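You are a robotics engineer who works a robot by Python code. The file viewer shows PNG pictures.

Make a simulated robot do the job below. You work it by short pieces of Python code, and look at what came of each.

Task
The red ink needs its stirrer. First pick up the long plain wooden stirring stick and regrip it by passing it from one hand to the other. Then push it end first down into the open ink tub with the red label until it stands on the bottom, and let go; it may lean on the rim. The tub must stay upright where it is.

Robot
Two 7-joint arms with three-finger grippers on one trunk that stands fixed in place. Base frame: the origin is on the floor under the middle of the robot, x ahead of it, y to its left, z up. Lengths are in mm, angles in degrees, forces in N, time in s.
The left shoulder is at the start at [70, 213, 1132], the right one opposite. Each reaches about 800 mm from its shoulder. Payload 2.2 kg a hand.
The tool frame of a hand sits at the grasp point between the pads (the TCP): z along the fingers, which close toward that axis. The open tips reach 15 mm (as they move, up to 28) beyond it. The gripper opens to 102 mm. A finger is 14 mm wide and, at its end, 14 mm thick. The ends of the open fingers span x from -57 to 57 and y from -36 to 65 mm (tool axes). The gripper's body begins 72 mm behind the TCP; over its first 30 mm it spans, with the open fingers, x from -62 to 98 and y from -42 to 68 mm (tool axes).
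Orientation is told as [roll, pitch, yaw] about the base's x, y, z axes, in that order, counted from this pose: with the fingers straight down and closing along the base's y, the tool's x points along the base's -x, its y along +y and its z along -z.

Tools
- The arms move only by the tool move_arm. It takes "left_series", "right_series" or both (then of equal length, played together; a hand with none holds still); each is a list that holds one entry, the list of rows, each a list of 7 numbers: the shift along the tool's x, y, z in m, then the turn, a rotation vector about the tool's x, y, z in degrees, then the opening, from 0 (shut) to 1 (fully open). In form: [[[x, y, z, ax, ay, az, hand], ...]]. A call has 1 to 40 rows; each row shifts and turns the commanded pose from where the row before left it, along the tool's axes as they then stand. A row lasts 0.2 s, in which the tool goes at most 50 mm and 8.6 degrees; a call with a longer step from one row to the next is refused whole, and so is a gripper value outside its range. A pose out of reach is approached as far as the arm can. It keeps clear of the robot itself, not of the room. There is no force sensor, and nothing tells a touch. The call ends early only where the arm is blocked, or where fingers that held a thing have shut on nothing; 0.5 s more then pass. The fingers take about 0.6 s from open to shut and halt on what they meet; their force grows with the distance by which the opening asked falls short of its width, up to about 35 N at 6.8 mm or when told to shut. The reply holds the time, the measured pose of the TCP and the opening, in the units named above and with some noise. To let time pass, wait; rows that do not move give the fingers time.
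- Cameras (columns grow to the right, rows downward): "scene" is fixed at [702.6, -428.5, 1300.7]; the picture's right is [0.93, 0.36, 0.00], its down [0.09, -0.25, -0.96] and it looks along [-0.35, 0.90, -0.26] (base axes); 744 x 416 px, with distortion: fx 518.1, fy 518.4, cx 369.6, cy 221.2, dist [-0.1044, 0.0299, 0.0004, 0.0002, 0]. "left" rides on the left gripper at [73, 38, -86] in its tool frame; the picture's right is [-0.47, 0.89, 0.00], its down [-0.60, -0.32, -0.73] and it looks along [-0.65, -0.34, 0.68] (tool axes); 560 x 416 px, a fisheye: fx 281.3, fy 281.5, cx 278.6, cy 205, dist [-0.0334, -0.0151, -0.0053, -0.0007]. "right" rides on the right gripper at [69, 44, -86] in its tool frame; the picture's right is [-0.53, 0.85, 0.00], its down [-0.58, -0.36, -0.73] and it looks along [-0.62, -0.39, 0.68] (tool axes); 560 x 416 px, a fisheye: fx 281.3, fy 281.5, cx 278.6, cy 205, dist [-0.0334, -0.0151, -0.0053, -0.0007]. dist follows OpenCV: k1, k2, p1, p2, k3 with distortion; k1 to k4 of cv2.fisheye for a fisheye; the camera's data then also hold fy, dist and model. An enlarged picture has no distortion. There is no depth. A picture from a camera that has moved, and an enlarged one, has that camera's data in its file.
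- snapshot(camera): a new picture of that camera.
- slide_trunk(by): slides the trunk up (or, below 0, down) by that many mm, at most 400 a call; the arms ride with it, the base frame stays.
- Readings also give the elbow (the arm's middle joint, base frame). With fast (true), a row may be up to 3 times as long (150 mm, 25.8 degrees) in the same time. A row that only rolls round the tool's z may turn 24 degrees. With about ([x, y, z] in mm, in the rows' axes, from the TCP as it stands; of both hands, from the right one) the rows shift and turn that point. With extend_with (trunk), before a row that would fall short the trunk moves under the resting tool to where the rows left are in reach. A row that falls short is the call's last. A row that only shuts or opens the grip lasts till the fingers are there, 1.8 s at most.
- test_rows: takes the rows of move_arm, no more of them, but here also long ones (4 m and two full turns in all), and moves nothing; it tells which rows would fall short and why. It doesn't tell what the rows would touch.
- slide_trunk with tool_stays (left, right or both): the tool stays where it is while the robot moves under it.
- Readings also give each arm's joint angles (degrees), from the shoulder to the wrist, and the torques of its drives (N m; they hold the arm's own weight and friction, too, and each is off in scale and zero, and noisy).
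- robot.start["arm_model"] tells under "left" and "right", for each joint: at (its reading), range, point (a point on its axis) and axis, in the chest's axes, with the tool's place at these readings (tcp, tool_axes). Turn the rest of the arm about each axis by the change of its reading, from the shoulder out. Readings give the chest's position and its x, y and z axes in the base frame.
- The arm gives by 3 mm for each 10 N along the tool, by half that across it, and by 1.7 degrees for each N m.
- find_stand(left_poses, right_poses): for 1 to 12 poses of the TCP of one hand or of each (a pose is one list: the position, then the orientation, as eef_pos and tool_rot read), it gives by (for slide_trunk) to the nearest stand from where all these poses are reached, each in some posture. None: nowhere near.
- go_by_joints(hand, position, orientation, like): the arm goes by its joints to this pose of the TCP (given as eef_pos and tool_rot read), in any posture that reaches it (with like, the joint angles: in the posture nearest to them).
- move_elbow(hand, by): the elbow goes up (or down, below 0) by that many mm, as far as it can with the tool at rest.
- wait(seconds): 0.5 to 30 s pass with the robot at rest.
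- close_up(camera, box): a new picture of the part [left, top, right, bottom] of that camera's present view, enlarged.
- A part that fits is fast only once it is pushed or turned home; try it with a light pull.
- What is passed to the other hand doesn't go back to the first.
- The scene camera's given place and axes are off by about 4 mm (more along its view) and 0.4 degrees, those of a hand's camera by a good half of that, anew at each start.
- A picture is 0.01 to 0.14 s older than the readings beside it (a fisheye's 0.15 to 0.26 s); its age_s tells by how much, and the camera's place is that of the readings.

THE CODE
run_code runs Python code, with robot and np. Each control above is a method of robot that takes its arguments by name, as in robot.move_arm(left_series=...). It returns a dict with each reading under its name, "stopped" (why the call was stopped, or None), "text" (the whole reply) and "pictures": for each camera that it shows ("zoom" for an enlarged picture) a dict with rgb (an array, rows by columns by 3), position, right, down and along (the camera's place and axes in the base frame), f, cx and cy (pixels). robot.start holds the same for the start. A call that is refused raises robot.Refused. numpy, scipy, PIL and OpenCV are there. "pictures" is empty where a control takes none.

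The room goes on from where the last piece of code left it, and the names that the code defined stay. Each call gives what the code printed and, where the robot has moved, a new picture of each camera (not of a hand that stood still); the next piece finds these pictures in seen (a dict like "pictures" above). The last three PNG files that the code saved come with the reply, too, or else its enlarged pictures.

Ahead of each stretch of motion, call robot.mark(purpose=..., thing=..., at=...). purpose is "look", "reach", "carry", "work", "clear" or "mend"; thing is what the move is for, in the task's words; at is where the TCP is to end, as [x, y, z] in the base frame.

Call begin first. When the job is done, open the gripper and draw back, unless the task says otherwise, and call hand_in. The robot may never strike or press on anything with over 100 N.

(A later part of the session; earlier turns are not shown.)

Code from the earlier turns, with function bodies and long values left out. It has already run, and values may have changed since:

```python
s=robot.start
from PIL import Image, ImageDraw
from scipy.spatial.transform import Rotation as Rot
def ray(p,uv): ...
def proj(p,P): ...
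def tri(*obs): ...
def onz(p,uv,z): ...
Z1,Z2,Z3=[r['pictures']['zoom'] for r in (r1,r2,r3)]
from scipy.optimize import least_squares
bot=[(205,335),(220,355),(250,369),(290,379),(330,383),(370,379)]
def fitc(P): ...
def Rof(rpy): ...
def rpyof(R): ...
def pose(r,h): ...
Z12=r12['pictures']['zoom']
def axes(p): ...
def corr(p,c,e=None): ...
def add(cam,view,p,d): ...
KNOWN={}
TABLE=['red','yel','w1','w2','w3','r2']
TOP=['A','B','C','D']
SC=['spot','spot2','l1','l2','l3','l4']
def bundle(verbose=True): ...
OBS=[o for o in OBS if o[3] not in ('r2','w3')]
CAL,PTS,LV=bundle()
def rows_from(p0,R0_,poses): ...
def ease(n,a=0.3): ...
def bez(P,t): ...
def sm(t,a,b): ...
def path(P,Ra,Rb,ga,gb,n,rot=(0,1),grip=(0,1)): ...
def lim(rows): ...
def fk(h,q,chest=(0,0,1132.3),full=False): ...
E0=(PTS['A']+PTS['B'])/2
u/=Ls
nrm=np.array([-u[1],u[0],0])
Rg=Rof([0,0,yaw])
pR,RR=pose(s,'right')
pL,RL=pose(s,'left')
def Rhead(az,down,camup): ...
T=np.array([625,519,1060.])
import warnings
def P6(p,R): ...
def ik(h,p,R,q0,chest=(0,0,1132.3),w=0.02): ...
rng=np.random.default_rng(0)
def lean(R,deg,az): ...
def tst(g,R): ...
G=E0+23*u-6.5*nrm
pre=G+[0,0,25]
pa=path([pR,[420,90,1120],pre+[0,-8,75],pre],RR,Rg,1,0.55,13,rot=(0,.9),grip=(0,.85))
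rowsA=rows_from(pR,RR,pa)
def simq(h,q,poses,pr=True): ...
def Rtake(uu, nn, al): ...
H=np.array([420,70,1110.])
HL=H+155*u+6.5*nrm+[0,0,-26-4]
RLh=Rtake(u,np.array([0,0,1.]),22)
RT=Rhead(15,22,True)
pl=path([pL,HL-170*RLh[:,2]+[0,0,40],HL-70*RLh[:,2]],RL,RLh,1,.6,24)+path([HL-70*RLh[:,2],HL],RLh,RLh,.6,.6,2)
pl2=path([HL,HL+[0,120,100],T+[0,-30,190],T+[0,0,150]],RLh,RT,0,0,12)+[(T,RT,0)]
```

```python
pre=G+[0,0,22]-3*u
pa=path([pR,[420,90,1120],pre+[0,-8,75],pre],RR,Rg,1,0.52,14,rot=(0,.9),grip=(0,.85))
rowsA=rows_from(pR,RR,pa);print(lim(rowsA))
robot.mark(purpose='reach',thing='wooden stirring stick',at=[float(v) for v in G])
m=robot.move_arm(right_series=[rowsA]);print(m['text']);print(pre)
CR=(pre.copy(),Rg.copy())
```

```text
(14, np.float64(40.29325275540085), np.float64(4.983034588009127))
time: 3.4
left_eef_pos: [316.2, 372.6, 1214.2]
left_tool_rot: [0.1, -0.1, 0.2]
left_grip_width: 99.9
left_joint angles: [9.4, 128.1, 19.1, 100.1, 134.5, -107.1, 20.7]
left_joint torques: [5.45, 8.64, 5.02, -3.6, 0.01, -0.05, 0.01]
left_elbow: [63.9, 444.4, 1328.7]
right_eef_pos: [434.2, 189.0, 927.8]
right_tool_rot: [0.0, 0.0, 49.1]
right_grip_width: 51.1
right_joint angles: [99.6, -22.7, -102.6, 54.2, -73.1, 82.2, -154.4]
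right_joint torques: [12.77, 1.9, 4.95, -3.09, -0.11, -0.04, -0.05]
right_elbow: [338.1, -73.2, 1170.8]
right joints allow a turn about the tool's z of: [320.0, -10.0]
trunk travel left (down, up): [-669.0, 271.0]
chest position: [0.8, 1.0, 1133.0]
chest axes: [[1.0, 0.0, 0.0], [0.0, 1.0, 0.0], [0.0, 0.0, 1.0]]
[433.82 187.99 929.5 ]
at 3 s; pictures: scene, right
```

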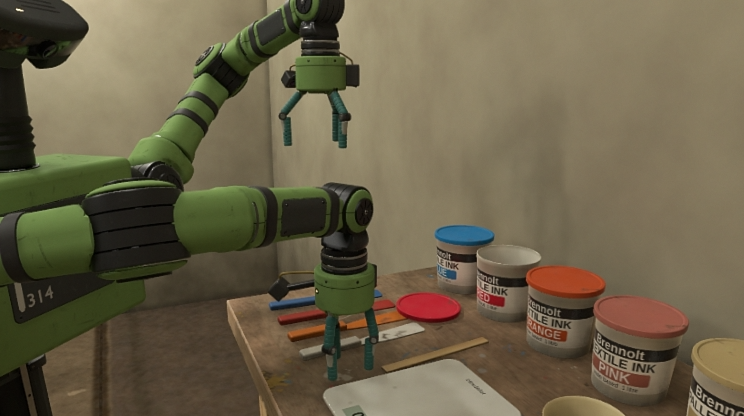

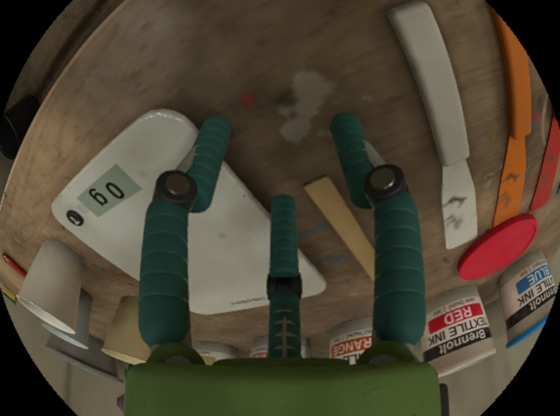

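```python
S1=dict(seen)
Y1=robot.close_up(camera='scene',box=[315,315,505,405])['pictures']['zoom']
Y2=robot.close_up(camera='right',box=[220,60,420,290])['pictures']['zoom']
Y3=robot.close_up(camera='right',box=[50,100,260,310])['pictures']['zoom']
print(m['stopped'])
```

```text
None
at 3 s; pictures: 051_zoom.png, 052_zoom.png, 053_zoom.png
```

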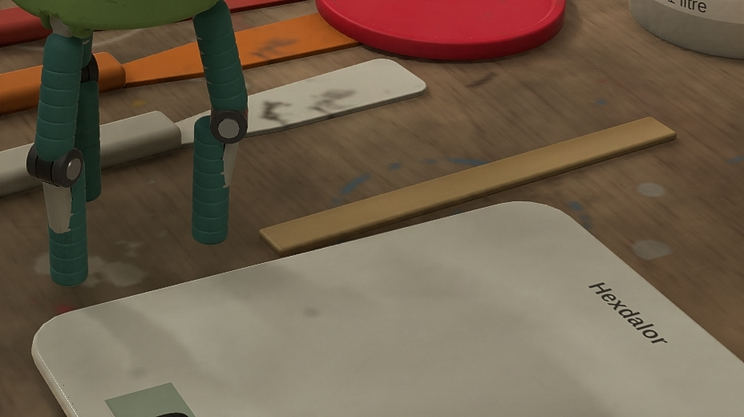

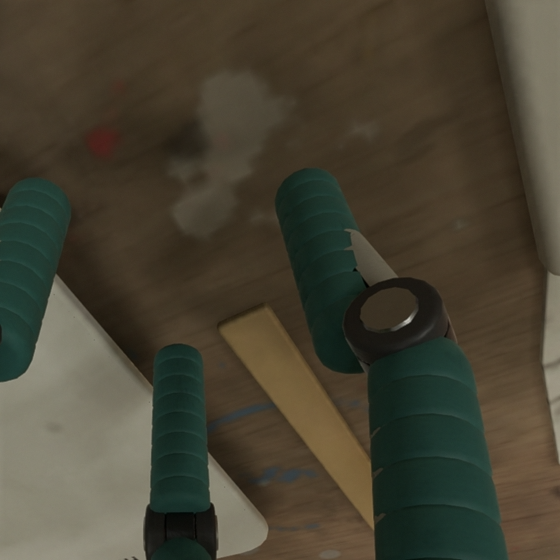

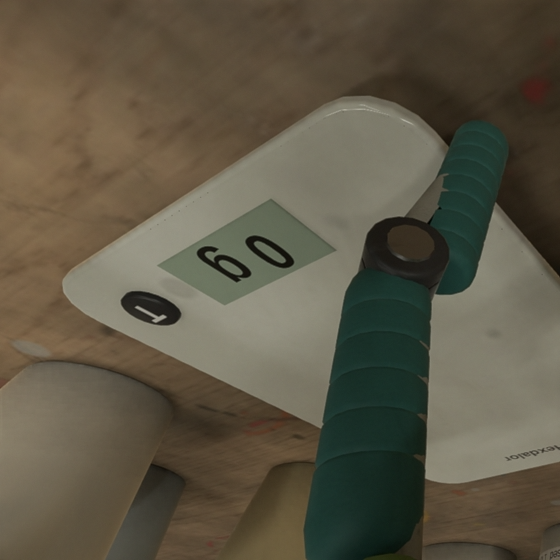

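```python
add('scene','s',Y1,dict(A2=(259,231),B2=(279,250),C2=(676,133),D2=(650,116),R1_330=(69,279),R1_210=(210,238)))
add('right','r1',Y2,dict(A2=(268,309),B2=(219,327),red=(102,142),spot=(53,427)))
add('right','r1',Y3,dict(l1=(272,199),l2=(337,250),l3=(225,305),l4=(158,265),T=(151,308)))
p1,R1=pose(m,'right')
for a in (210,330): KNOWN['R1_%d'%a]=(p1+R1[:,2]*(27.5-15.8),R1,a,m['right_grip_width']/2+7)
TOP+=['A2','B2','C2','D2']
CAL,PTS,LV=bundle()
E0=(PTS['A2']+PTS['B2'])/2;E1=(PTS['C2']+PTS['D2'])/2
u=E1-E0;u[2]=0;Ls=np.linalg.norm(u);u/=Ls;nrm=np.array([-u[1],u[0],0]);yaw=np.degrees(np.arctan2(u[1],u[0]))
print(E0,E1,Ls,yaw)
print(fk('right',m['right_joint angles'],m['chest position'])[0])
Z12c=corr(Z12,CAL['left'])
SCALE=[onz(Z12c,uv,LV[2]-2) for uv in [(62,205),(90,184),(280,224),(465,266),(491,295),(415,468),(70,415),(48,390)]]
for P in SCALE: print(P,(P-E0)@u,(P-E0)@nrm)
Z2c=corr(Z2,CAL['scene'])
print('bottom',fitc([onz(Z2c,uv,LV[0]) for uv in bot]))
Y4=robot.close_up(camera='left',box=[190,60,400,250])['pictures']['zoom']
sn=robot.snapshot(camera='left')['pictures']['left'];Image.fromarray(sn['rgb']).resize((1120,832)).save('l.png');Image.fromarray(Y4['rgb']).save('l2.png')
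```

```text
cost 1084.8002496580857 238 97
[[ 2.83 -7.34  3.05 -0.17  0.23  0.06]
 [ 0.78 -2.37 -0.21 -0.33 -0.1   0.01]
 [-2.07  0.72 -0.51 -0.55  0.01  0.3 ]]
[[ 0.04 -0.12 -0.01 -0.05 -0.02  0.  ]
 [-0.29 -0.84  0.36  0.1  -0.13 -0.42]
 [ 0.18  0.88 -0.37 -0.19  0.13  0.47]]
levels [879.52 880.45 898.75  16.26] [1.14 1.08 1.05 0.83]
A [410.24 181.17 881.1 ] [0.6  0.87 1.09]
B [422.95 170.49 881.07] [0.6  0.86 1.09]
C [553.83 321.69 880.84] [0.73 1.09 1.11]
D [541.   332.37 880.96] [0.72 1.09 1.11]
A2 [467.01 232.12 879.3 ] [0.67 0.99 1.1 ]
B2 [479.23 219.58 879.4 ] [0.67 0.97 1.1 ]
C2 [615.11 377.45 880.45] [0.92 2.02 1.12]
D2 [602.16 388.83 880.45] [0.92 2.05 1.12]
[473.12 225.85 879.35] [608.64 383.14 880.45] 207.6164460468957 49.25184474565117
[434.67 190.08 928.53]
[432.87 118.02 896.75] -107.95909066405072 -39.89140793955716
[429.63 138.07 896.75] -94.88721931100874 -24.34816163431093
[490.94 204.09 896.75] -4.856898498140249 -27.70379390974957
[556.77 272.15 896.75] 89.67499944126861 -33.148808816424236
[580.73 275.53 896.75] 107.87671333734139 -49.09688502977108
[689.75 173.19 896.75] 101.50905275355994 -198.4927856770494
[551.78  17.43 896.75] -106.55217177913399 -195.63733727957907
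[529.31  21.07 896.75] -118.45809921303737 -176.23500864885074
bottom (array([623.47, 510.73,  50.8 ]), np.float64(0.42126295345007453))
at 3 s; pictures: l.png, l2.png
```

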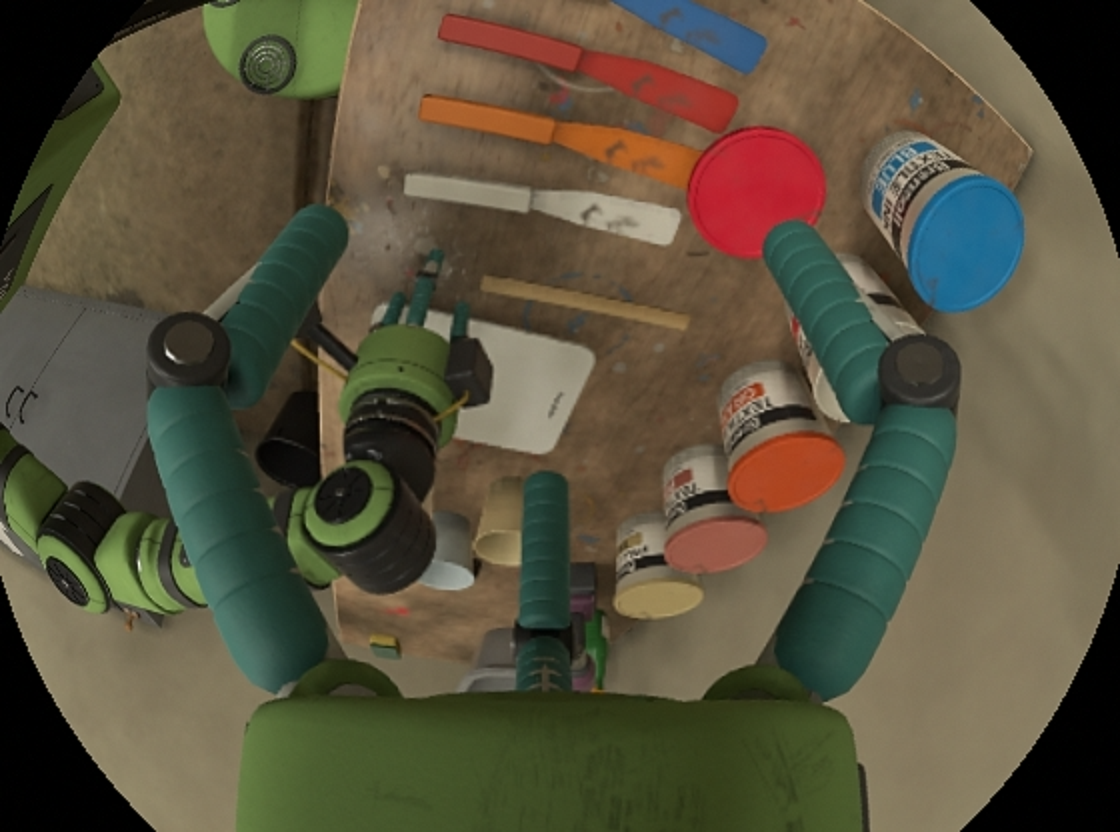

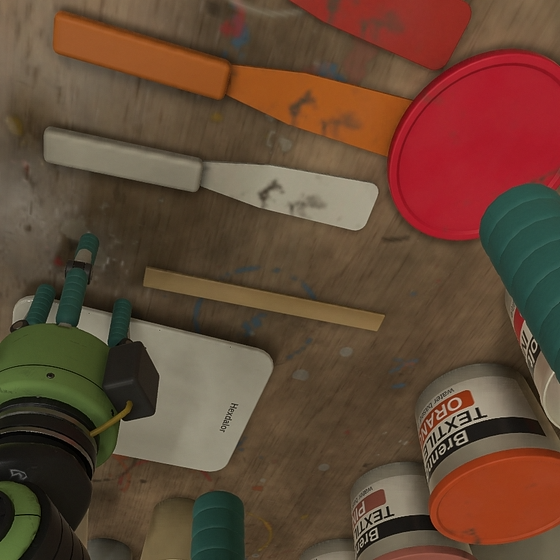

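```python
OBS_all=list(OBS)
OBS=[o for o in OBS_all if not(o[1]=='r1' and o[3] in('A2','B2'))]
add('left','l0',Y4,dict(A2=(145,268),B2=(143,286),C2=(379,331),D2=(385,315)))
CAL,PTS,LV=bundle()
for o in OBS_all:
    if o[1]=='r1': print(o[3],o[4],proj(corr(o[2],CAL['right']),PTS[o[3]]),onz(corr(o[2],CAL['right']),o[4],PTS[o[3]][2]),PTS[o[3]])
a=robot.close_up(camera='right',box=[285,160,385,280]);Y5=a['pictures']['zoom'];print(a['text'],Y5['age_s'],Y2['age_s'],Y1['age_s'])
Y6=robot.close_up(camera='scene',box=[360,340,440,385])['pictures']['zoom']
Y7=robot.close_up(camera='left',box=[205,115,350,175])['pictures']['zoom']
```

```text
cost 1803.0740196734919 244 97
[[ 6.56 -3.27  8.04  0.06 -0.1   0.35]
 [ 1.28  4.52  1.12  0.09 -0.25  0.8 ]
 [-2.06  0.72  1.97 -0.06 -0.35  0.22]]
[[ 0.06  0.22  0.03  0.01 -0.04  0.13]
 [-0.13 -0.15 -0.05  0.01 -0.07  0.06]
 [ 0.03  0.18  0.1  -0.03  0.02 -0.03]]
levels [880.7  884.06 898.35  16.91] [1.13 1.07 1.05 0.83]
A [410.31 181.49 883.98] [0.59 0.86 1.08]
B [422.84 170.75 883.93] [0.59 0.86 1.08]
C [554.03 319.72 884.22] [0.7  1.08 1.1 ]
D [541.44 330.5  884.37] [0.7  1.08 1.1 ]
A2 [464.19 225.9  883.98] [0.65 0.96 1.09]
B2 [476.95 215.24 884.14] [0.65 0.96 1.09]
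C2 [609.47 363.93 883.93] [0.81 1.23 1.1 ]
D2 [596.07 373.97 883.92] [0.8  1.23 1.1 ]
A2 (268, 309) [[264.2  324.08]] [458.07 224.5  883.98] [464.19 225.9  883.98]
B2 (219, 327) [[218.12 345.31]] [469.2  212.71 884.14] [476.95 215.24 884.14]
red (102, 142) [[102.19 143.28]] [422.47 165.64 880.53] [422.78 165.76 880.53]
spot (53, 427) [[ 53.24 427.84]] [516.49 169.15 898.42] [516.96 169.31 898.42]
l1 (272, 199) [[272.55 199.94]] [468.36  97.11 898.51] [468.71  97.22 898.51]
l2 (337, 250) [[337.14 250.39]] [485.33 113.65 898.36] [485.52 113.69 898.36]
l3 (225, 305) [[225.85 306.17]] [527.21  71.07 898.29] [527.91  71.21 898.29]
l4 (158, 265) [[158.49 266.36]] [510.09  54.58 898.24] [510.83  54.52 898.24]
T (151, 308) [[151.6  308.73]] [536.58  44.27 898.54] [537.05  44.35 898.54]
4.32 times; it has an f, cx and cy of its own 0.244 0.244 0.038
at 3 s; pictures: 056_zoom.png, 057_zoom.png, 058_zoom.png
```

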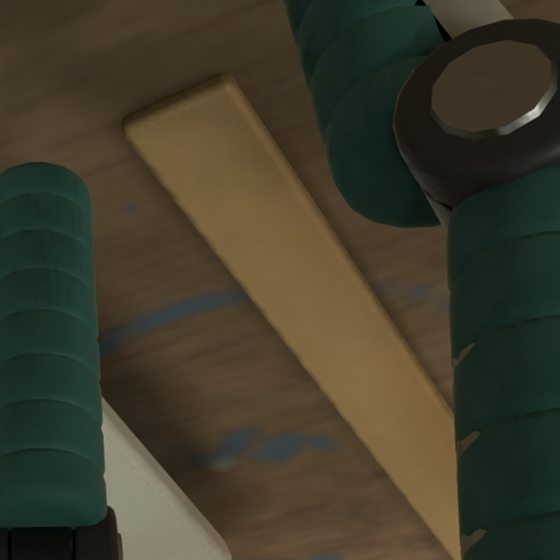

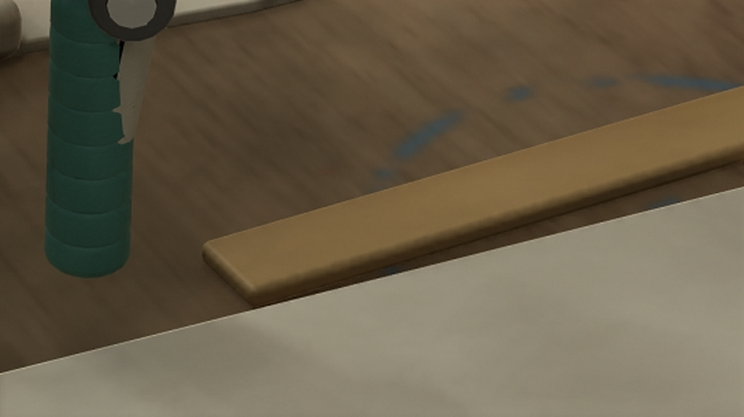

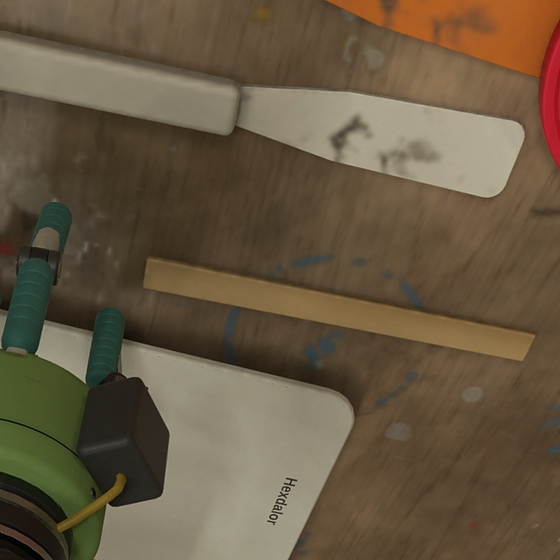

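```python
OBS=[o for o in OBS if o[3] not in ('A2','B2','C2','D2')]
CAL,PTS,LV=bundle()
print('scene',onz(corr(Y1,CAL['scene']),(279,250),LV[1]),'left',onz(corr(Y4,CAL['left']),(143,286),LV[1]),'right',onz(corr(Y2,CAL['right']),(219,327),LV[1]))
w=robot.wait(seconds=1.0);print(w['text'])
Y1b=robot.close_up(camera='scene',box=[315,315,525,405])['pictures']['zoom']
Y5b=robot.close_up(camera='right',box=[270,160,385,280])['pictures']['zoom']
Y7b=robot.close_up(camera='left',box=[215,115,365,175])['pictures']['zoom']
```

```text
cost 42.01828406171818 216 85
[[ 0.07 -4.7   4.    0.13  0.43 -0.01]
 [-0.03 -0.2   0.73  0.04 -0.07  0.09]
 [-0.84 -0.78  1.93 -0.09 -0.12 -0.19]]
[[-0.   -0.01  0.02  0.01 -0.01  0.01]
 [-0.06 -0.11  0.1  -0.   -0.02 -0.02]
 [ 0.01  0.07 -0.05 -0.01  0.   -0.01]]
levels [879.6  882.99 897.71  15.75] [1.13 1.09 1.05 0.83]
A [408.65 182.33 883.11] [0.6  0.87 1.09]
B [421.27 171.72 883.04] [0.6  0.86 1.09]
C [551.37 321.98 882.81] [0.73 1.09 1.11]
D [538.63 332.6  882.98] [0.73 1.09 1.11]
Traceback (most recent call last):
  File "code15", line 3, in <module>
    CAL,PTS,LV=bundle()
               ~~~~~~^^
  File "code5", line 64, in bundle
    for n in TOP: print(n,X[names.index(n)],unpack(sd)[3][names.index(n)])
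                            ~~~~~~~~~~~^^^
ValueError: 'A2' is not in list
at 3 s; pictures: none, as the robot has not moved
```

```python
TOP=['A','B','C','D']
CAL,PTS,LV=bundle(False)
print('scene',onz(corr(Y1,CAL['scene']),(279,250),LV[1]),'left',onz(corr(Y4,CAL['left']),(143,286),LV[1]),'right',onz(corr(Y2,CAL['right']),(219,327),LV[1]))
w=robot.wait(seconds=1.0);print(w['text'])
Y1b=robot.close_up(camera='scene',box=[315,315,525,405])['pictures']['zoom']
Y5b=robot.close_up(camera='right',box=[270,160,385,280])['pictures']['zoom']
Y7b=robot.close_up(camera='left',box=[215,115,365,175])['pictures']['zoom']
```

```text
scene [484.13 228.47 882.99] left [468.64 214.06 882.99] right [467.66 214.22 882.99]
time: 4.4
left_eef_pos: [316.2, 372.6, 1214.1]
left_tool_rot: [0.1, -0.1, 0.2]
left_grip_width: 99.9
left_joint angles: [9.4, 128.1, 19.1, 100.1, 134.5, -107.1, 20.7]
left_joint torques: [5.66, 8.91, 5.0, -3.56, -0.01, -0.04, 0.0]
left_elbow: [63.9, 444.4, 1328.7]
right_eef_pos: [434.3, 188.9, 927.9]
right_tool_rot: [0.1, -0.1, 49.0]
right_grip_width: 51.1
right_joint angles: [99.6, -22.6, -102.6, 54.2, -73.1, 82.2, -154.3]
right_joint torques: [13.2, 1.64, 4.98, -3.0, -0.07, 0.05, -0.03]
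right_elbow: [338.1, -73.2, 1170.8]
trunk travel left (down, up): [-669.0, 271.0]
chest position: [0.8, 1.0, 1133.0]
chest axes: [[1.0, 0.0, 0.0], [0.0, 1.0, 0.0], [0.0, 0.0, 1.0]]
at 4 s; pictures: scene, 060_zoom.png, 061_zoom.png, 062_zoom.png
```

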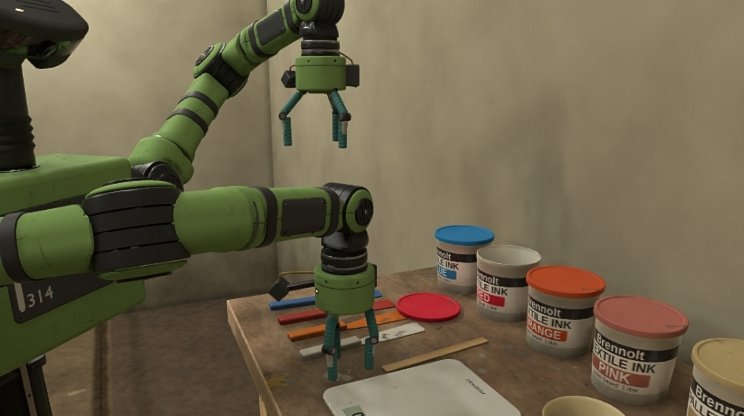

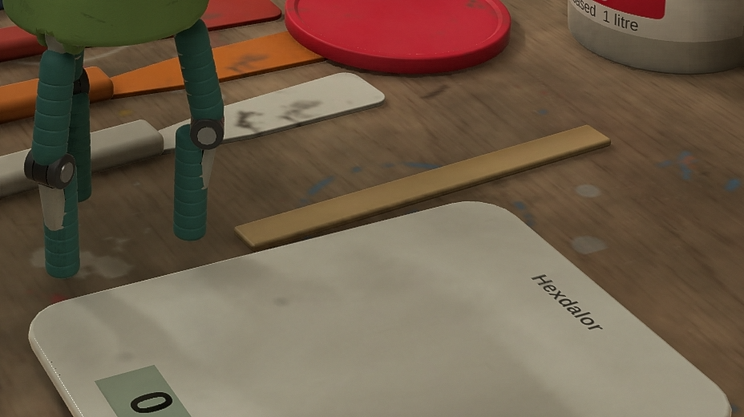

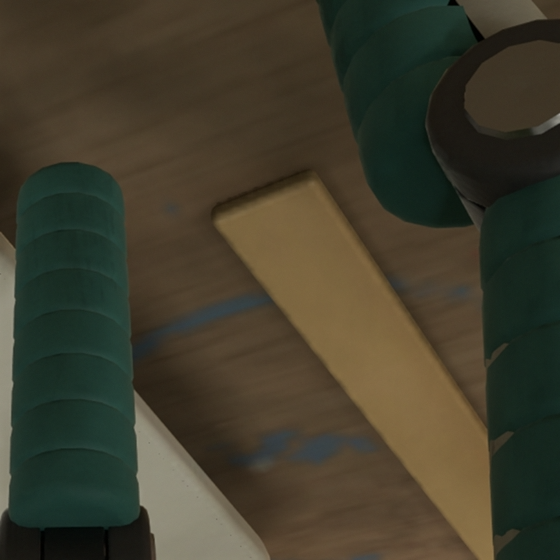

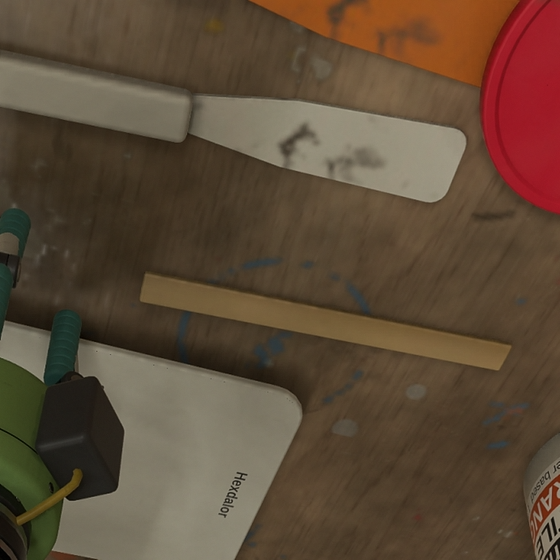

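```python
add('scene','s',Y1b,dict(A2=(234,228),B2=(252,246),C2=(611,140),D2=(587,124)))
add('right','r1',Y5b,dict(A2=(315,174),B2=(213,213)))
add('left','l0',Y7b,dict(A2=(145,274),B2=(140,302),C2=(499,370),D2=(512,347)))
TOP=['A','B','C','D','A2','B2','C2','D2']
CAL,PTS,LV=bundle()
E0=(PTS['A2']+PTS['B2'])/2;E1=(PTS['C2']+PTS['D2'])/2
u=E1-E0;u[2]=0;Ls=np.linalg.norm(u);u/=Ls;nrm=np.array([-u[1],u[0],0]);yaw=np.degrees(np.arctan2(u[1],u[0]))
print(E0,E1,Ls,yaw)
Z12c=corr(Z12,CAL['left'])
SCALE=[onz(Z12c,uv,LV[2]-2) for uv in [(62,205),(90,184),(280,224),(465,266),(491,295),(415,468),(70,415),(48,390)]]
for P in SCALE: print(P,(P-E0)@u,(P-E0)@nrm)
for uv in [(70,307),(260,253),(450,203)]:
    P=onz(corr(Y1b,CAL['scene']),uv,LV[2]);print('edge',P,(P-E0)@u,(P-E0)@nrm)
Rg=Rof([0,0,yaw]);qR=np.array(w['right_joint angles'])
for d in (5,12,23):
  for az in (yaw,68,90,110):
    for l in range(8,50,1):
        R=lean(Rg,l,az);tip=E0+d*u;tip[2]=881
        q,e=ik('right',tip-28*R[:,2],R,qR)
        if e<.2 and q[1]>-22.3: print(d,round(az),l,q);break
```

```text
cost 55.50677464447426 250 97
[[ 0.28 -4.66  3.98  0.13  0.41 -0.  ]
 [-0.01 -0.32  0.57  0.02 -0.08  0.07]
 [-1.36 -0.68  2.37 -0.09 -0.1  -0.14]]
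[[-0.   -0.02  0.01  0.   -0.01  0.01]
 [-0.03 -0.16  0.05  0.02  0.01 -0.05]
 [-0.03  0.13  0.01 -0.04 -0.02  0.03]]
levels [879.66 882.85 897.82  15.7 ] [1.13 1.07 1.05 0.83]
A [408.7  182.18 883.02] [0.59 0.86 1.08]
B [421.32 171.57 882.95] [0.59 0.86 1.08]
C [551.43 321.92 882.72] [0.7  1.08 1.1 ]
D [538.69 332.55 882.88] [0.69 1.09 1.1 ]
A2 [471.38 239.85 882.79] [0.61 0.94 1.08]
B2 [484.11 228.55 882.78] [0.61 0.93 1.08]
C2 [614.87 378.35 882.75] [0.82 1.26 1.1 ]
D2 [602.15 389.2  882.93] [0.82 1.26 1.1 ]
[477.75 234.2  882.79] [608.51 383.77 882.84] 198.67364721538945 48.83776419738458
[432.05 118.   895.82] -117.56047470669635 -42.078805035494184
[428.86 137.98 895.82] -104.61984394792208 -26.525854557041573
[490.14 203.99 895.82] -14.5867579810876 -29.219394328827665
[555.92 272.03 895.82] 79.93203257882853 -33.95775084343081
[579.78 275.43 895.82] 98.20199724762168 -49.682229640244934
[687.66 173.68 895.82] 92.59971168719022 -197.87252849264692
[550.13  18.35 895.82] -114.8622507271911 -196.56496850614184
[527.81  21.87 895.82] -126.89960872490256 -177.44547797744696
edge [439.5  138.33 897.82] -97.34947542684638 -34.30557241169249
edge [496.67 201.16 897.82] -12.415592433747603 -35.994766496248346
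edge [561.01 267.77 897.82] 80.07080840211809 -40.59073393489789
5 49 17 [  96.76  -22.11 -105.14   55.47  -82.91   64.15 -150.9 ]
5 68 16 [  94.46  -21.64 -102.56   50.72  -78.6    65.76 -157.56]
5 90 18 [  91.59  -21.22  -99.26   44.99  -74.07   67.81 -165.09]
12 49 19 [  96.59  -21.92 -105.39   55.95  -84.23   62.1  -150.06]
12 68 18 [  94.02  -21.24 -102.43   50.92  -79.24   63.71 -157.63]
12 90 20 [  90.79  -21.2   -98.63   43.81  -73.84   66.45 -166.57]
23 49 22 [  96.22  -21.82 -105.83   56.28  -86.27   59.05 -148.87]
23 68 20 [  93.22  -22.   -102.24   48.68  -79.4    61.96 -159.07]
23 90 23 [  89.49  -21.5   -97.59   41.38  -73.3    64.54 -169.24]
at 4 s; pictures: none, as the robot has not moved
```

```python
Rg0=CR[1]
EDGE=np.array([39*np.cos(np.radians(330)),39*np.sin(np.radians(330)),27.4])
cp=E0+13*u;cp[2]=LV[1]
for l in (26,28,30,32):
    R=lean(Rg0,l,77);p=cp-R@EDGE
    print(l,p,*ik('right',p,R,qR))
Rd=lean(Rg0,30,77)
def edgepath(P,Ra,Rb,g,n,**k):
    return [(p-R@EDGE,R,gg) for p,R,gg in path(P,Ra,Rb,g,g,n,**k)]
pm,Rm=pose(w,'right')
e0=pm+Rg0@EDGE;e1=cp+[0,0,4]
pa=edgepath([e0,e1+[0,0,12]-25*u,e1],Rg0,Rd,.52,7)
dragend=cp+np.array([-72.7,-68.5,-2])
Re=lean(Rg0,8,77)
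pb=edgepath([cp-[0,0,2],dragend],Rd,Re,.52,10)
simq('right',qR,pa+pb)
rr=rows_from(pm,Rg0,pa+pb);print(lim(rr),robot.test_rows(right_series=[rr])['text'])
```

```text
26 [490.07 266.74 924.57] [  92.17  -22.78  -98.62   45.36  -77.12   59.09 -163.03] 0.0038786282982309363
28 [489.74 265.31 925.34] [  92.02  -20.29  -98.4    49.62  -78.38   56.6  -161.17] 0.003877549172784673
30 [489.4  263.85 926.07] [  91.76  -18.03  -98.2    53.39  -79.69   54.19 -159.54] 0.0055487432814469795
32 [489.06 262.37 926.74] [  91.42  -15.93  -98.02   56.79  -81.07   51.86 -158.05] 0.007341585603557859
[439.63 197.56 928.97] [  97.02  -23.    -98.73   52.17  -77.72   83.01 -154.98] 0.0 [ 335.06  -69.24 1160.49]
[451.75 216.65 931.07] [  91.76  -23.    -90.27   50.06  -87.72   82.96 -156.08] 1.9 [ 336.26  -68.94 1140.28]
[463.5  234.08 932.48] [  91.23  -23.    -90.01   48.57  -87.72   77.48 -157.65] 2.6 [ 336.32  -68.93 1137.97]
[473.45 247.59 932.9 ] [  90.52  -23.    -89.96   47.09  -87.37   72.38 -159.35] 1.0 [ 336.37  -68.93 1134.68]
[481.61 257.21 932.31] [  89.02  -21.49  -89.21   48.41  -88.43   67.31 -159.83] 0.0 [ 340.06  -76.   1128.03]
[487.45 262.57 930.89] [  87.41  -18.9   -88.78   51.82  -89.85   62.27 -159.25] 0.0 [ 345.76  -88.35 1120.38]
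[489.4  263.85 930.07] [  86.7   -17.68  -88.68   53.47  -90.53   60.17 -158.9 ] 0.0 [ 348.19  -94.24 1116.86]
[487.13 262.13 923.81] [  86.33  -17.65  -89.29   53.86  -90.81   60.28 -158.46] 0.0 [ 348.14  -94.42 1114.77]
[480.92 257.4  923.08] [  87.02  -17.5   -89.84   55.16  -90.69   62.03 -157.02] 0.0 [ 348.61  -95.12 1117.83]
[472.44 250.9  921.99] [  87.91  -17.4   -90.53   56.76  -90.43   64.42 -155.23] 0.0 [ 349.    -95.61 1121.8 ]
[463.64 244.12 920.77] [  88.76  -17.4   -91.19   58.26  -90.04   66.89 -153.56] 0.0 [ 349.12  -95.63 1125.61]
[454.82 237.28 919.45] [  89.54  -17.48  -91.82   59.61  -89.56   69.33 -152.02] 0.0 [ 349.02  -95.22 1129.1 ]
[445.99 230.37 918.04] [  90.26  -17.64  -92.42   60.83  -88.99   71.74 -150.6 ] 0.0 [ 348.71  -94.47 1132.27]
[437.15 223.39 916.54] [  90.9   -17.86  -93.01   61.95  -88.36   74.11 -149.27] 0.0 [ 348.24  -93.41 1135.09]
[428.59 216.58 915.01] [  91.45  -18.13  -93.57   62.96  -87.7    76.37 -148.05] 0.0 [ 347.66  -92.14 1137.49]
[422.31 211.55 913.85] [  91.81  -18.35  -93.97   63.65  -87.19   78.   -147.18] 0.0 [ 347.17  -91.09 1139.03]
[420.01 209.7  913.41] [  91.94  -18.43  -94.12   63.9   -87.     78.6  -146.87] 0.0 [ 346.97  -90.69 1139.54]
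(17, np.float64(22.710573267506724), np.float64(5.422385988613016)) right hand would fall short: row 3 (row 3: joint 2 at its end (1 is at the shoulder); short by 22.0 mm and 5.0 degrees; another posture of the arm reaches the last pose; with extend_with the robot looks for a place from which the rows are in reach)
at 4 s; pictures: scene
```

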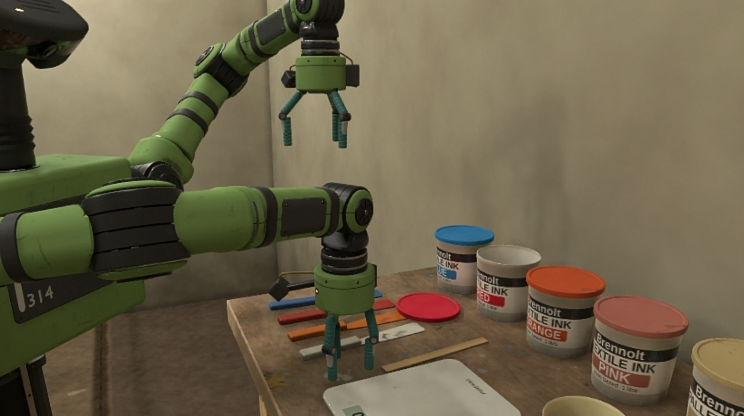

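```python
Rd=lean(Rg0,29,77)
pa=edgepath([e0,e0+(e1-e0)*0.3+[0,0,5],e1],Rg0,Rd,.52,7)
simq('right',qR,pa)
rr=rows_from(pm,Rg0,pa);t=robot.test_rows(right_series=[rr])['text'];print(lim(rr),t)
assert t=='every row is in reach'
robot.mark(purpose='mend',thing='wooden stirring stick',at=[float(v) for v in pa[-1][0]])
m2=robot.move_arm(right_series=[rr]);print(m2['text']);CR=pa[-1][:2];print(CR[0],rpyof(CR[1]))
p2,R2=pose(m2,'right');print('edge',p2+R2@EDGE,e1)
X1=robot.close_up(camera='scene',box=[350,325,460,390])['pictures']['zoom']
X2=robot.close_up(camera='right',box=[160,60,300,200])['pictures']['zoom']
def over(p,cam,pts,name,lines=()):
    im=Image.fromarray(p['rgb']);d=ImageDraw.Draw(im);q=corr(p,CAL[cam])
    for P in pts:
        x,y=proj(q,P)[0];d.ellipse([x-2,y-2,x+2,y+2],outline=(255,255,0))
    for Ln in lines:
        d.line([tuple(v) for v in proj(q,Ln)],fill=(255,0,255))
    im.save(name)
def tipbox(p,R,g,z=27.4):
    out=[]
    for a in (90,210,330):
        er=np.array([np.cos(np.radians(a)),np.sin(np.radians(a)),0]);et=np.array([-er[1],er[0],0])
        out.append([p+R@((g/2+7+i*7)*er+j*7*et+[0,0,z]) for i,j in ((1,1),(1,-1),(-1,-1),(-1,1),(1,1))])
    return out
over(X1,'scene',[cp,p2+R2@EDGE],'a.png',tipbox(p2,R2,51.1));over(X2,'right',[cp,p2+R2@EDGE,PTS['A2'],PTS['B2']],'b.png',tipbox(p2,R2,51.1))
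```

```text
[436.54 191.85 929.24] [  99.63  -21.69 -102.16   55.46  -73.52   80.46 -154.04] 0.0 [ 337.07  -75.66 1171.42]
[442.92 200.34 931.83] [  99.35  -19.65 -101.19   57.82  -74.64   76.13 -153.51] 0.0 [ 341.81  -85.25 1171.37]
[451.42 211.81 933.48] [  98.54  -18.12 -100.31   59.02  -75.98   71.35 -153.59] 0.0 [ 345.54  -92.56 1168.4 ]
[461.4  225.46 933.84] [  97.2   -17.37  -99.55   58.75  -77.31   66.56 -154.42] 0.0 [ 347.79  -96.16 1162.52]
[472.88 241.31 932.87] [  95.33  -17.46  -98.81   56.88  -78.47   61.8  -156.15] 0.0 [ 348.39  -95.65 1153.78]
[484.51 257.5  930.85] [  93.14  -18.4   -98.03   53.54  -79.18   57.61 -158.77] 0.0 [ 347.    -91.03 1143.42]
[489.57 264.58 929.71] [  92.1   -19.06  -97.62   51.64  -79.34   55.97 -160.23] 0.0 [ 345.71  -87.81 1138.52]
(7, np.float64(20.03628140977894), np.float64(5.241639788992583)) every row is in reach
time: 6.3
left_eef_pos: [316.2, 372.6, 1214.2]
left_tool_rot: [0.1, -0.1, 0.2]
left_grip_width: 99.9
left_joint angles: [9.4, 128.1, 19.1, 100.1, 134.5, -107.1, 20.7]
left_joint torques: [5.38, 9.21, 4.95, -3.55, 0.0, -0.05, 0.01]
left_elbow: [63.9, 444.4, 1328.7]
right_eef_pos: [487.7, 264.3, 929.7]
right_tool_rot: [14.6, -25.3, 45.9]
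right_grip_width: 51.1
right_joint angles: [92.0, -19.0, -97.2, 51.9, -79.7, 56.3, -160.0]
right_joint torques: [13.71, 0.05, 5.76, -1.77, -0.06, -0.71, 0.01]
right_elbow: [346.5, -88.5, 1137.5]
right joints allow a turn about the tool's z of: [260.0, -10.0]
trunk travel left (down, up): [-669.0, 271.0]
chest position: [0.7, 1.0, 1133.0]
chest axes: [[1.0, 0.0, 0.0001], [0.0, 1.0, 0.0], [-0.0001, 0.0, 1.0]]
[489.57 264.58 929.71] [ 14.53 -25.38  45.84]
edge [484.39 243.69 886.85] [486.3  243.99 886.85]
at 6 s; pictures: scene, right, a.png, b.png
```

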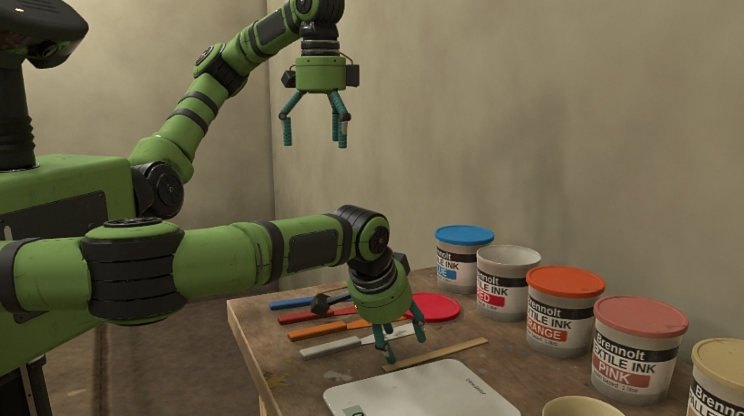

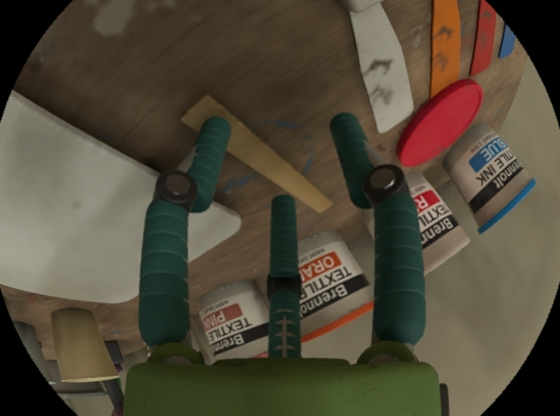

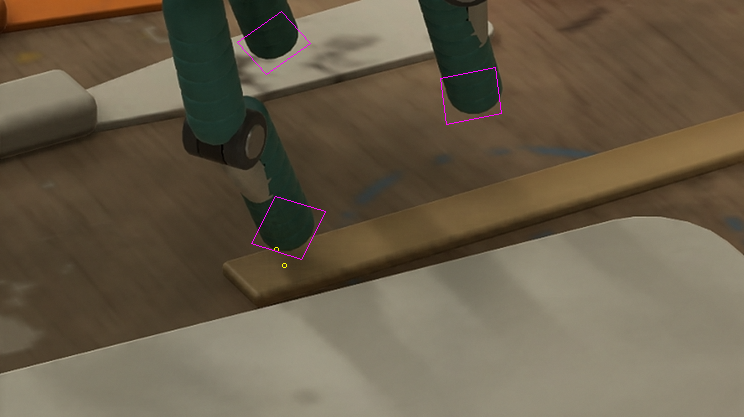

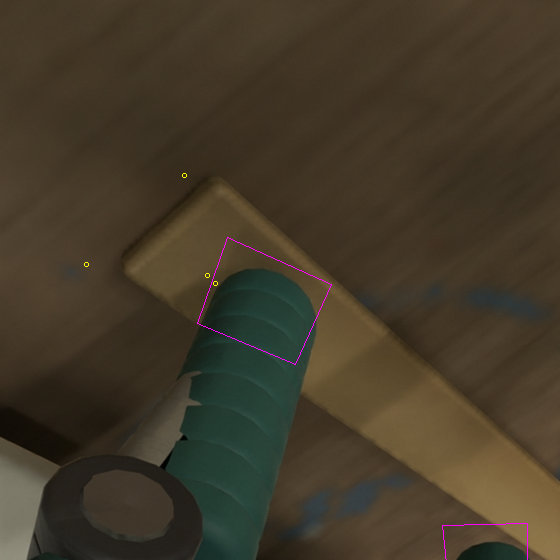

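```python
X3=robot.close_up(camera='right',box=[255,160,355,250])['pictures']['zoom']
X4=robot.close_up(camera='right',box=[305,85,405,175])['pictures']['zoom']
X5=robot.close_up(camera='left',box=[215,115,305,185])['pictures']['zoom']
def tipcirc(p,R,g,z=27.4,r=7):
    out=[]
    for a in (90,210,330):
        er=np.array([np.cos(np.radians(a)),np.sin(np.radians(a)),0]);et=np.array([-er[1],er[0],0])
        out.append([p+R@((g/2+7+r*np.cos(t))*er+r*np.sin(t)*et+[0,0,z]) for t in np.linspace(0,2*np.pi,25)])
        out.append([p+R@((g/2+7)*er+[0,0,zz]) for zz in (z,z-30)])
    return out
for P_,c,nm in ((X3,'right','a.png'),(X4,'right','b.png'),(X5,'left','c.png')):
    over(P_,c,[PTS[k] for k in ('A2','B2','C2','D2')],nm,tipcirc(p2,R2,51.1))
for P_,rd in ((s['pictures']['right'],s),(Y2,m),(Y5b,w),(X2,m2),(X3,m2)):
    p,R=pose(rd,'right');print(R.T@(P_['position']-p),R.T@P_['along']*100,R.T@P_['right']*100)
```

```text
[ 69.58  44.68 -84.2 ] [-61.79 -39.12  68.21] [-53.47  84.5    0.02]
[ 70.08  43.94 -85.9 ] [-61.8  -39.05  68.22] [-53.52  84.47  -0.12]
[ 70.01  43.97 -85.95] [-61.75 -39.08  68.26] [-53.4   84.54   0.09]
[ 68.44  45.12 -85.23] [-61.7  -39.22  68.23] [-53.58  84.44   0.11]
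[ 68.44  45.12 -85.23] [-61.7  -39.22  68.23] [-53.58  84.44   0.11]
at 6 s; pictures: a.png, b.png, c.png
```

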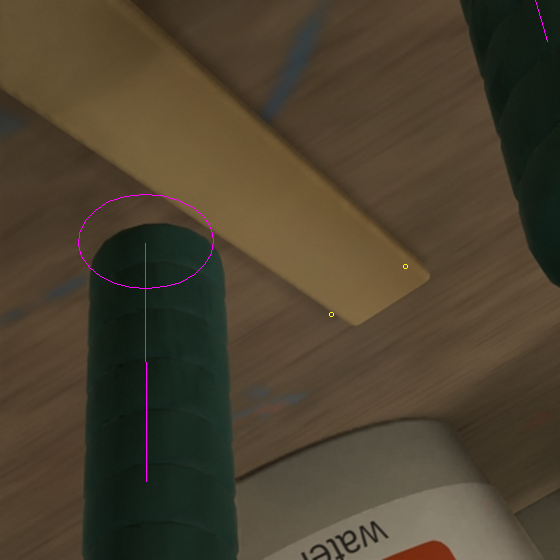

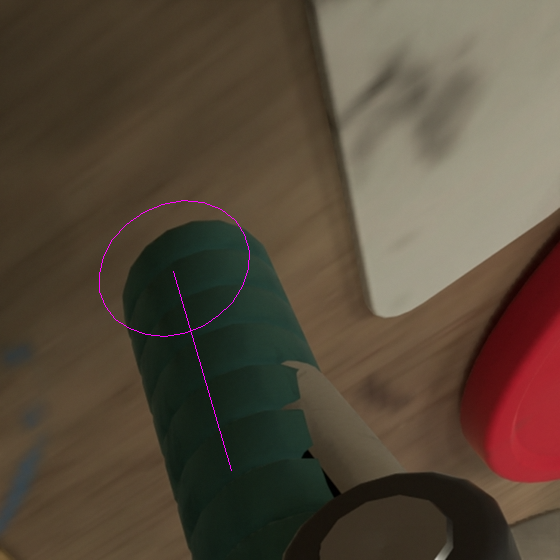

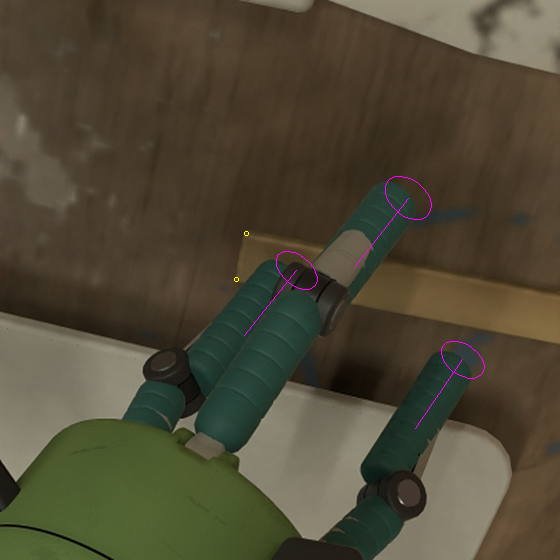

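```python
def crop(p,box,k,name,gam=0.6):
    a=(255*(p['rgb']/255.)**gam).astype(np.uint8)
    im=Image.fromarray(a).crop(box);im=im.resize((im.width*k,im.height*k),Image.BICUBIC);im.save(name)
crop(X5,(220,150,520,450),3,'a.png');crop(X1,(200,0,540,320),3,'b.png')
```

```text
at 6 s; pictures: a.png, b.png
```

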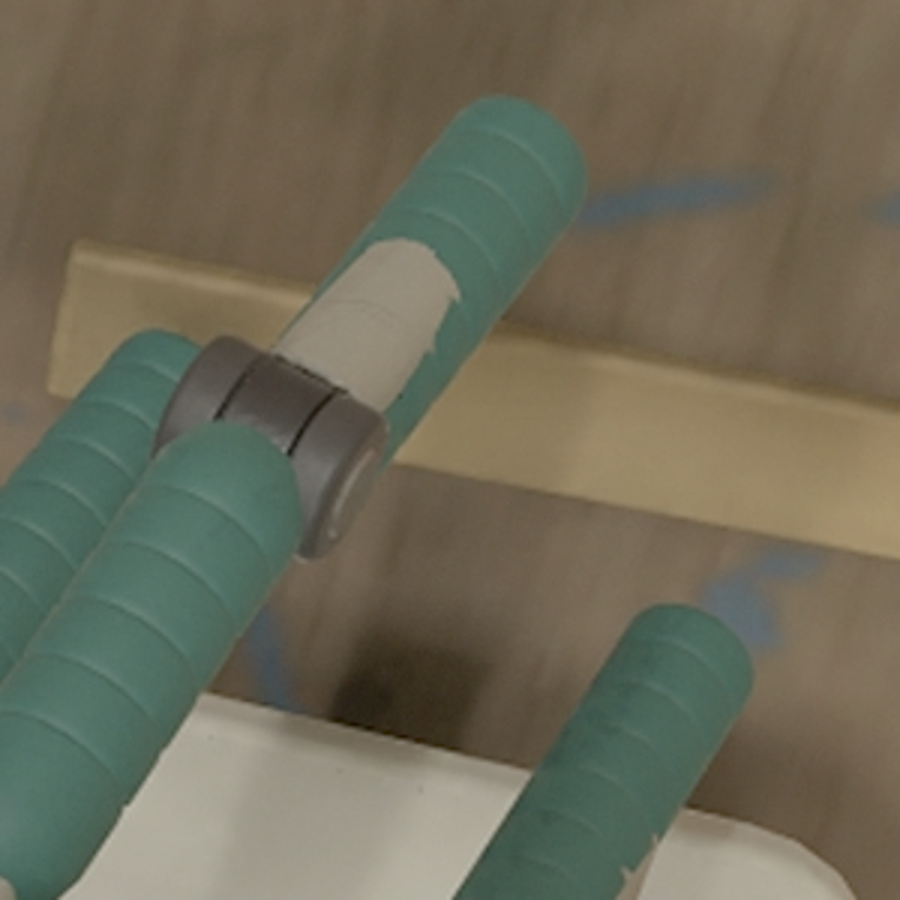

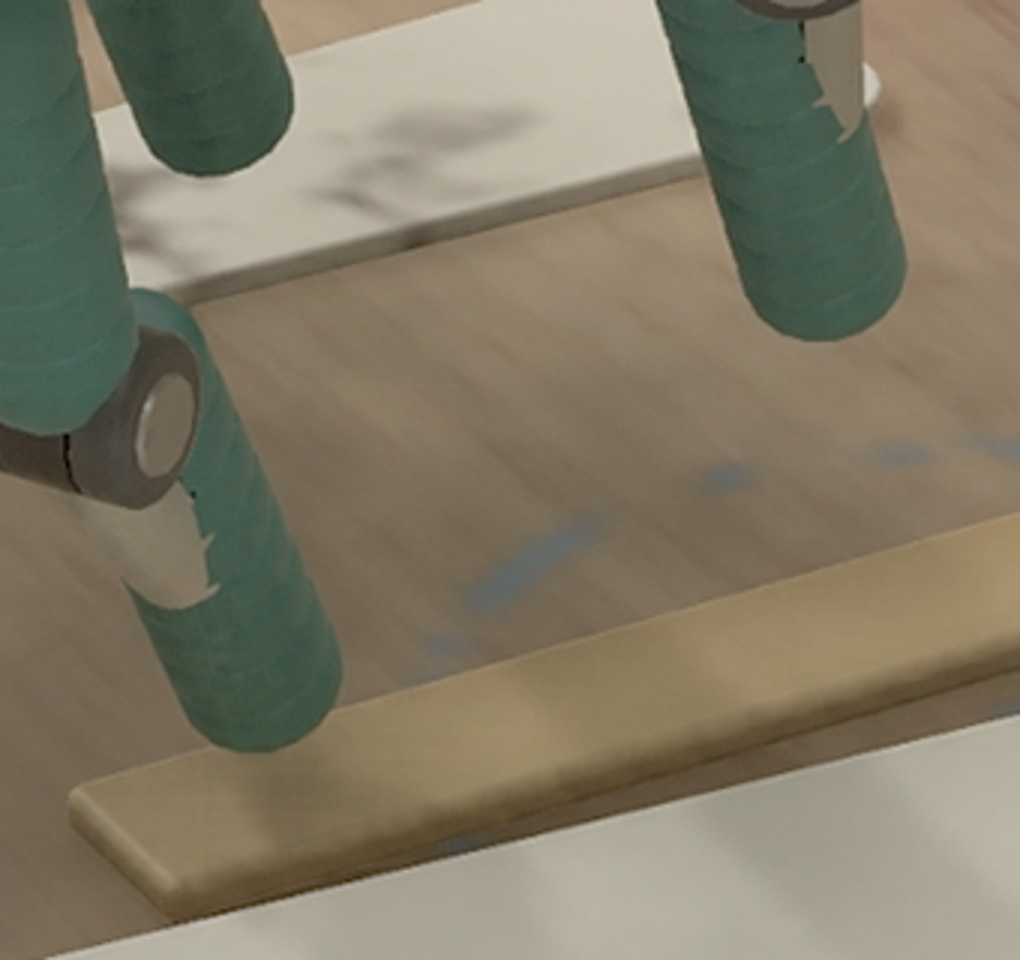

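```python
MOUNT={'right':np.array([69.3,44.3,-85.6]),'left':np.array([73.,38.,-86.])}
def campose(P_,rd,h):
    p,R=pose(rd,h);return np.array(P_['position'])-R@MOUNT[h],R
VIEW={'r0':campose(s['pictures']['right'],s,'right'),'l0':campose(s['pictures']['left'],s,'left'),'r1':campose(Y2,m,'right'),'r2':campose(X2,m2,'right')}
for k,v in VIEW.items(): print(k,v[0])
def tipz(g): return 27.6-45*(1-np.sqrt(1-((g/2-19.6)/45)**2))
KN={}
for a in (90,210,330):
    KN['L%d'%a]=('l0',a,99.9);KN['R%d'%a]=('r0',a,99.6);KN['R1_%d'%a]=('r1',a,51.1);KN['R2_%d'%a]=('r2',a,51.1)
OBS=[o for o in OBS if o[3] not in('R1_330','R1_210')]
add('scene','s',Y1,dict(R1_330=(69,277.5),R1_210=(210,235.5)))
add('scene','s',X1,dict(R2_330=(286.7,229.3),R2_210=(474,91.7),R2_90=(271,36.7),A2=(224.5,263.3),B2=(259.3,298.5)))
add('left','l0',X5,dict(R2_90=(392.3,202.7),R2_210=(449.3,370),R2_330=(276,278.3),A2=(245.3,234),B2=(236,280)))
add('left','l0',Y7,dict(R1_90=(56,211),R1_210=(110,318)))
add('right','r2',X2,dict(A2=(217,182),B2=(124,264),R2_330=(260,308)))
add('right','r2',X3,dict(C2=(356,326),D2=(432,276),R2_210=(156.5,266)))
add('right','r2',X4,dict(R2_90=(193,285)))
def bundle2(verbose=True,sv=1.0,sr=.15):
    names=sorted({o[3] for o in OBS if o[3] not in KN});views=sorted(VIEW);cams=['scene','left','right']
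    X0=[]
    for n in names:
        ob=[(o[2],o[4]) for o in OBS if o[3]==n]
        X0.append(tri(*ob)[0] if len(ob)>1 else onz(*ob[0],880))
    dirs=[axes(o[2]).T@ray(o[2],o[4])[1] for o in OBS];nv=len(views)
    def unpack(x): return x[:18].reshape(3,6),x[18:18+6*nv].reshape(nv,6),x[18+6*nv:23+6*nv],x[23+6*nv:].reshape(-1,3)
    def fun(x):
        C,V,g,X=unpack(x);res=[]
        RC=[Rot.from_rotvec(c[3:],degrees=True).as_matrix() for c in C];RV=[Rot.from_rotvec(c[3:],degrees=True).as_matrix() for c in V]
        for o,d in zip(OBS,dirs):
            i=cams.index(o[0]);A=axes(o[2]);pos=o[2]['position']+A@C[i][:3];A=A@RC[i]
            if o[0]!='scene':
                j=views.index(o[1]);p=VIEW[o[1]][0];pos=p+V[j][:3]+RV[j]@(pos-p);A=RV[j]@A
            if o[3] in KN:
                vw,a,gw=KN[o[3]];j=views.index(vw);p,R=VIEW[vw];rho=gw/2+7+g[4]
                P=p+V[j][:3]+RV[j]@R@np.array([rho*np.cos(np.radians(a)),rho*np.sin(np.radians(a)),tipz(gw)+g[3]]);s0=.35
            else: P=X[names.index(o[3])];s0=.2
            v=A.T@(P-pos);res+=list(np.cross(v,d)/(s0+np.linalg.norm(v)*0.0004))
        res+=list((C/np.array([[3,3,5,.3,.3,.3],[1.8,1.8,2.5,.2,.2,.2],[1.8,1.8,2.5,.2,.2,.2]])).ravel())
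        res+=list((V/np.array([sv]*3+[sr]*3)).ravel())
        for grp,z in ((TABLE,g[0]),(TOP,g[1]),(SC,g[2])): res+=[(X[names.index(n)][2]-z)/0.2 for n in grp if n in names]
        res+=[g[3]/1.0,g[4]/.5]
        return np.array(res)
    x0=np.concatenate([np.zeros(18+6*nv),[878,882,897,0,0],np.ravel(X0)])
    r=least_squares(fun,x0);C,V,g,X=unpack(r.x);sd=np.sqrt(np.diag(np.linalg.inv(r.jac.T@r.jac)))
    if verbose:
        print('cost',2*r.cost,len(r.fun),len(x0));print(C);print(views);print(V);print('levels',g,unpack(sd)[2])
        e=np.linalg.norm(r.fun[:3*len(OBS)].reshape(-1,3),axis=1)
        for i in np.argsort(-e)[:6]: print(OBS[i][1],OBS[i][3],round(e[i],1))
    return dict(zip(cams,C)),dict(zip(names,X)),g,dict(zip(views,V))
CAL,PTS,LV,VE=bundle2()
for k in ('A2','B2','C2','D2'): print(k,PTS[k])
pt=VIEW['r2'][0]+VE['r2'][:3];print('true tcp',pt,'edge',pt+R2@EDGE,tipz(51.1),tipz(102))
```

```text
r0 [ 412.92    9.98 1256.4 ]
l0 [ 316.18  372.61 1215.46]
r1 [433.96 188.18 928.1 ]
r2 [487.65 265.52 929.93]
cost 151.85325015478173 314 104
[[ 2.22 -3.25  1.57  0.3   0.28  0.04]
 [ 1.69  0.45 -0.21  0.1  -0.06  0.13]
 [-0.89 -0.5   2.45  0.17 -0.26 -0.12]]
['l0', 'r0', 'r1', 'r2']
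[[-0.41  0.09 -0.14  0.04  0.06 -0.06]
 [ 0.49  0.53  0.38  0.05 -0.05  0.12]
 [ 0.06  1.79 -0.43  0.11 -0.23 -0.05]
 [-0.31 -2.64 -0.14 -0.34  0.34 -0.01]]
levels [879.06 882.37 896.81  -1.21   1.13] [1.13 1.08 1.07 0.8  0.17]
l0 R1_90 3.7
s R2_330 2.6
s R2_90 2.5
s R2_210 2.4
s red 2.4
l0 R2_330 2.3
A2 [471.31 241.39 882.23]
B2 [483.85 230.31 882.15]
C2 [615.19 380.43 882.46]
D2 [602.26 391.5  882.55]
true tcp [487.33 262.88 929.79] edge [484.02 242.27 886.94] 27.204904438861877 14.834143388649256
at 6 s; pictures: none, as the robot has not moved
```

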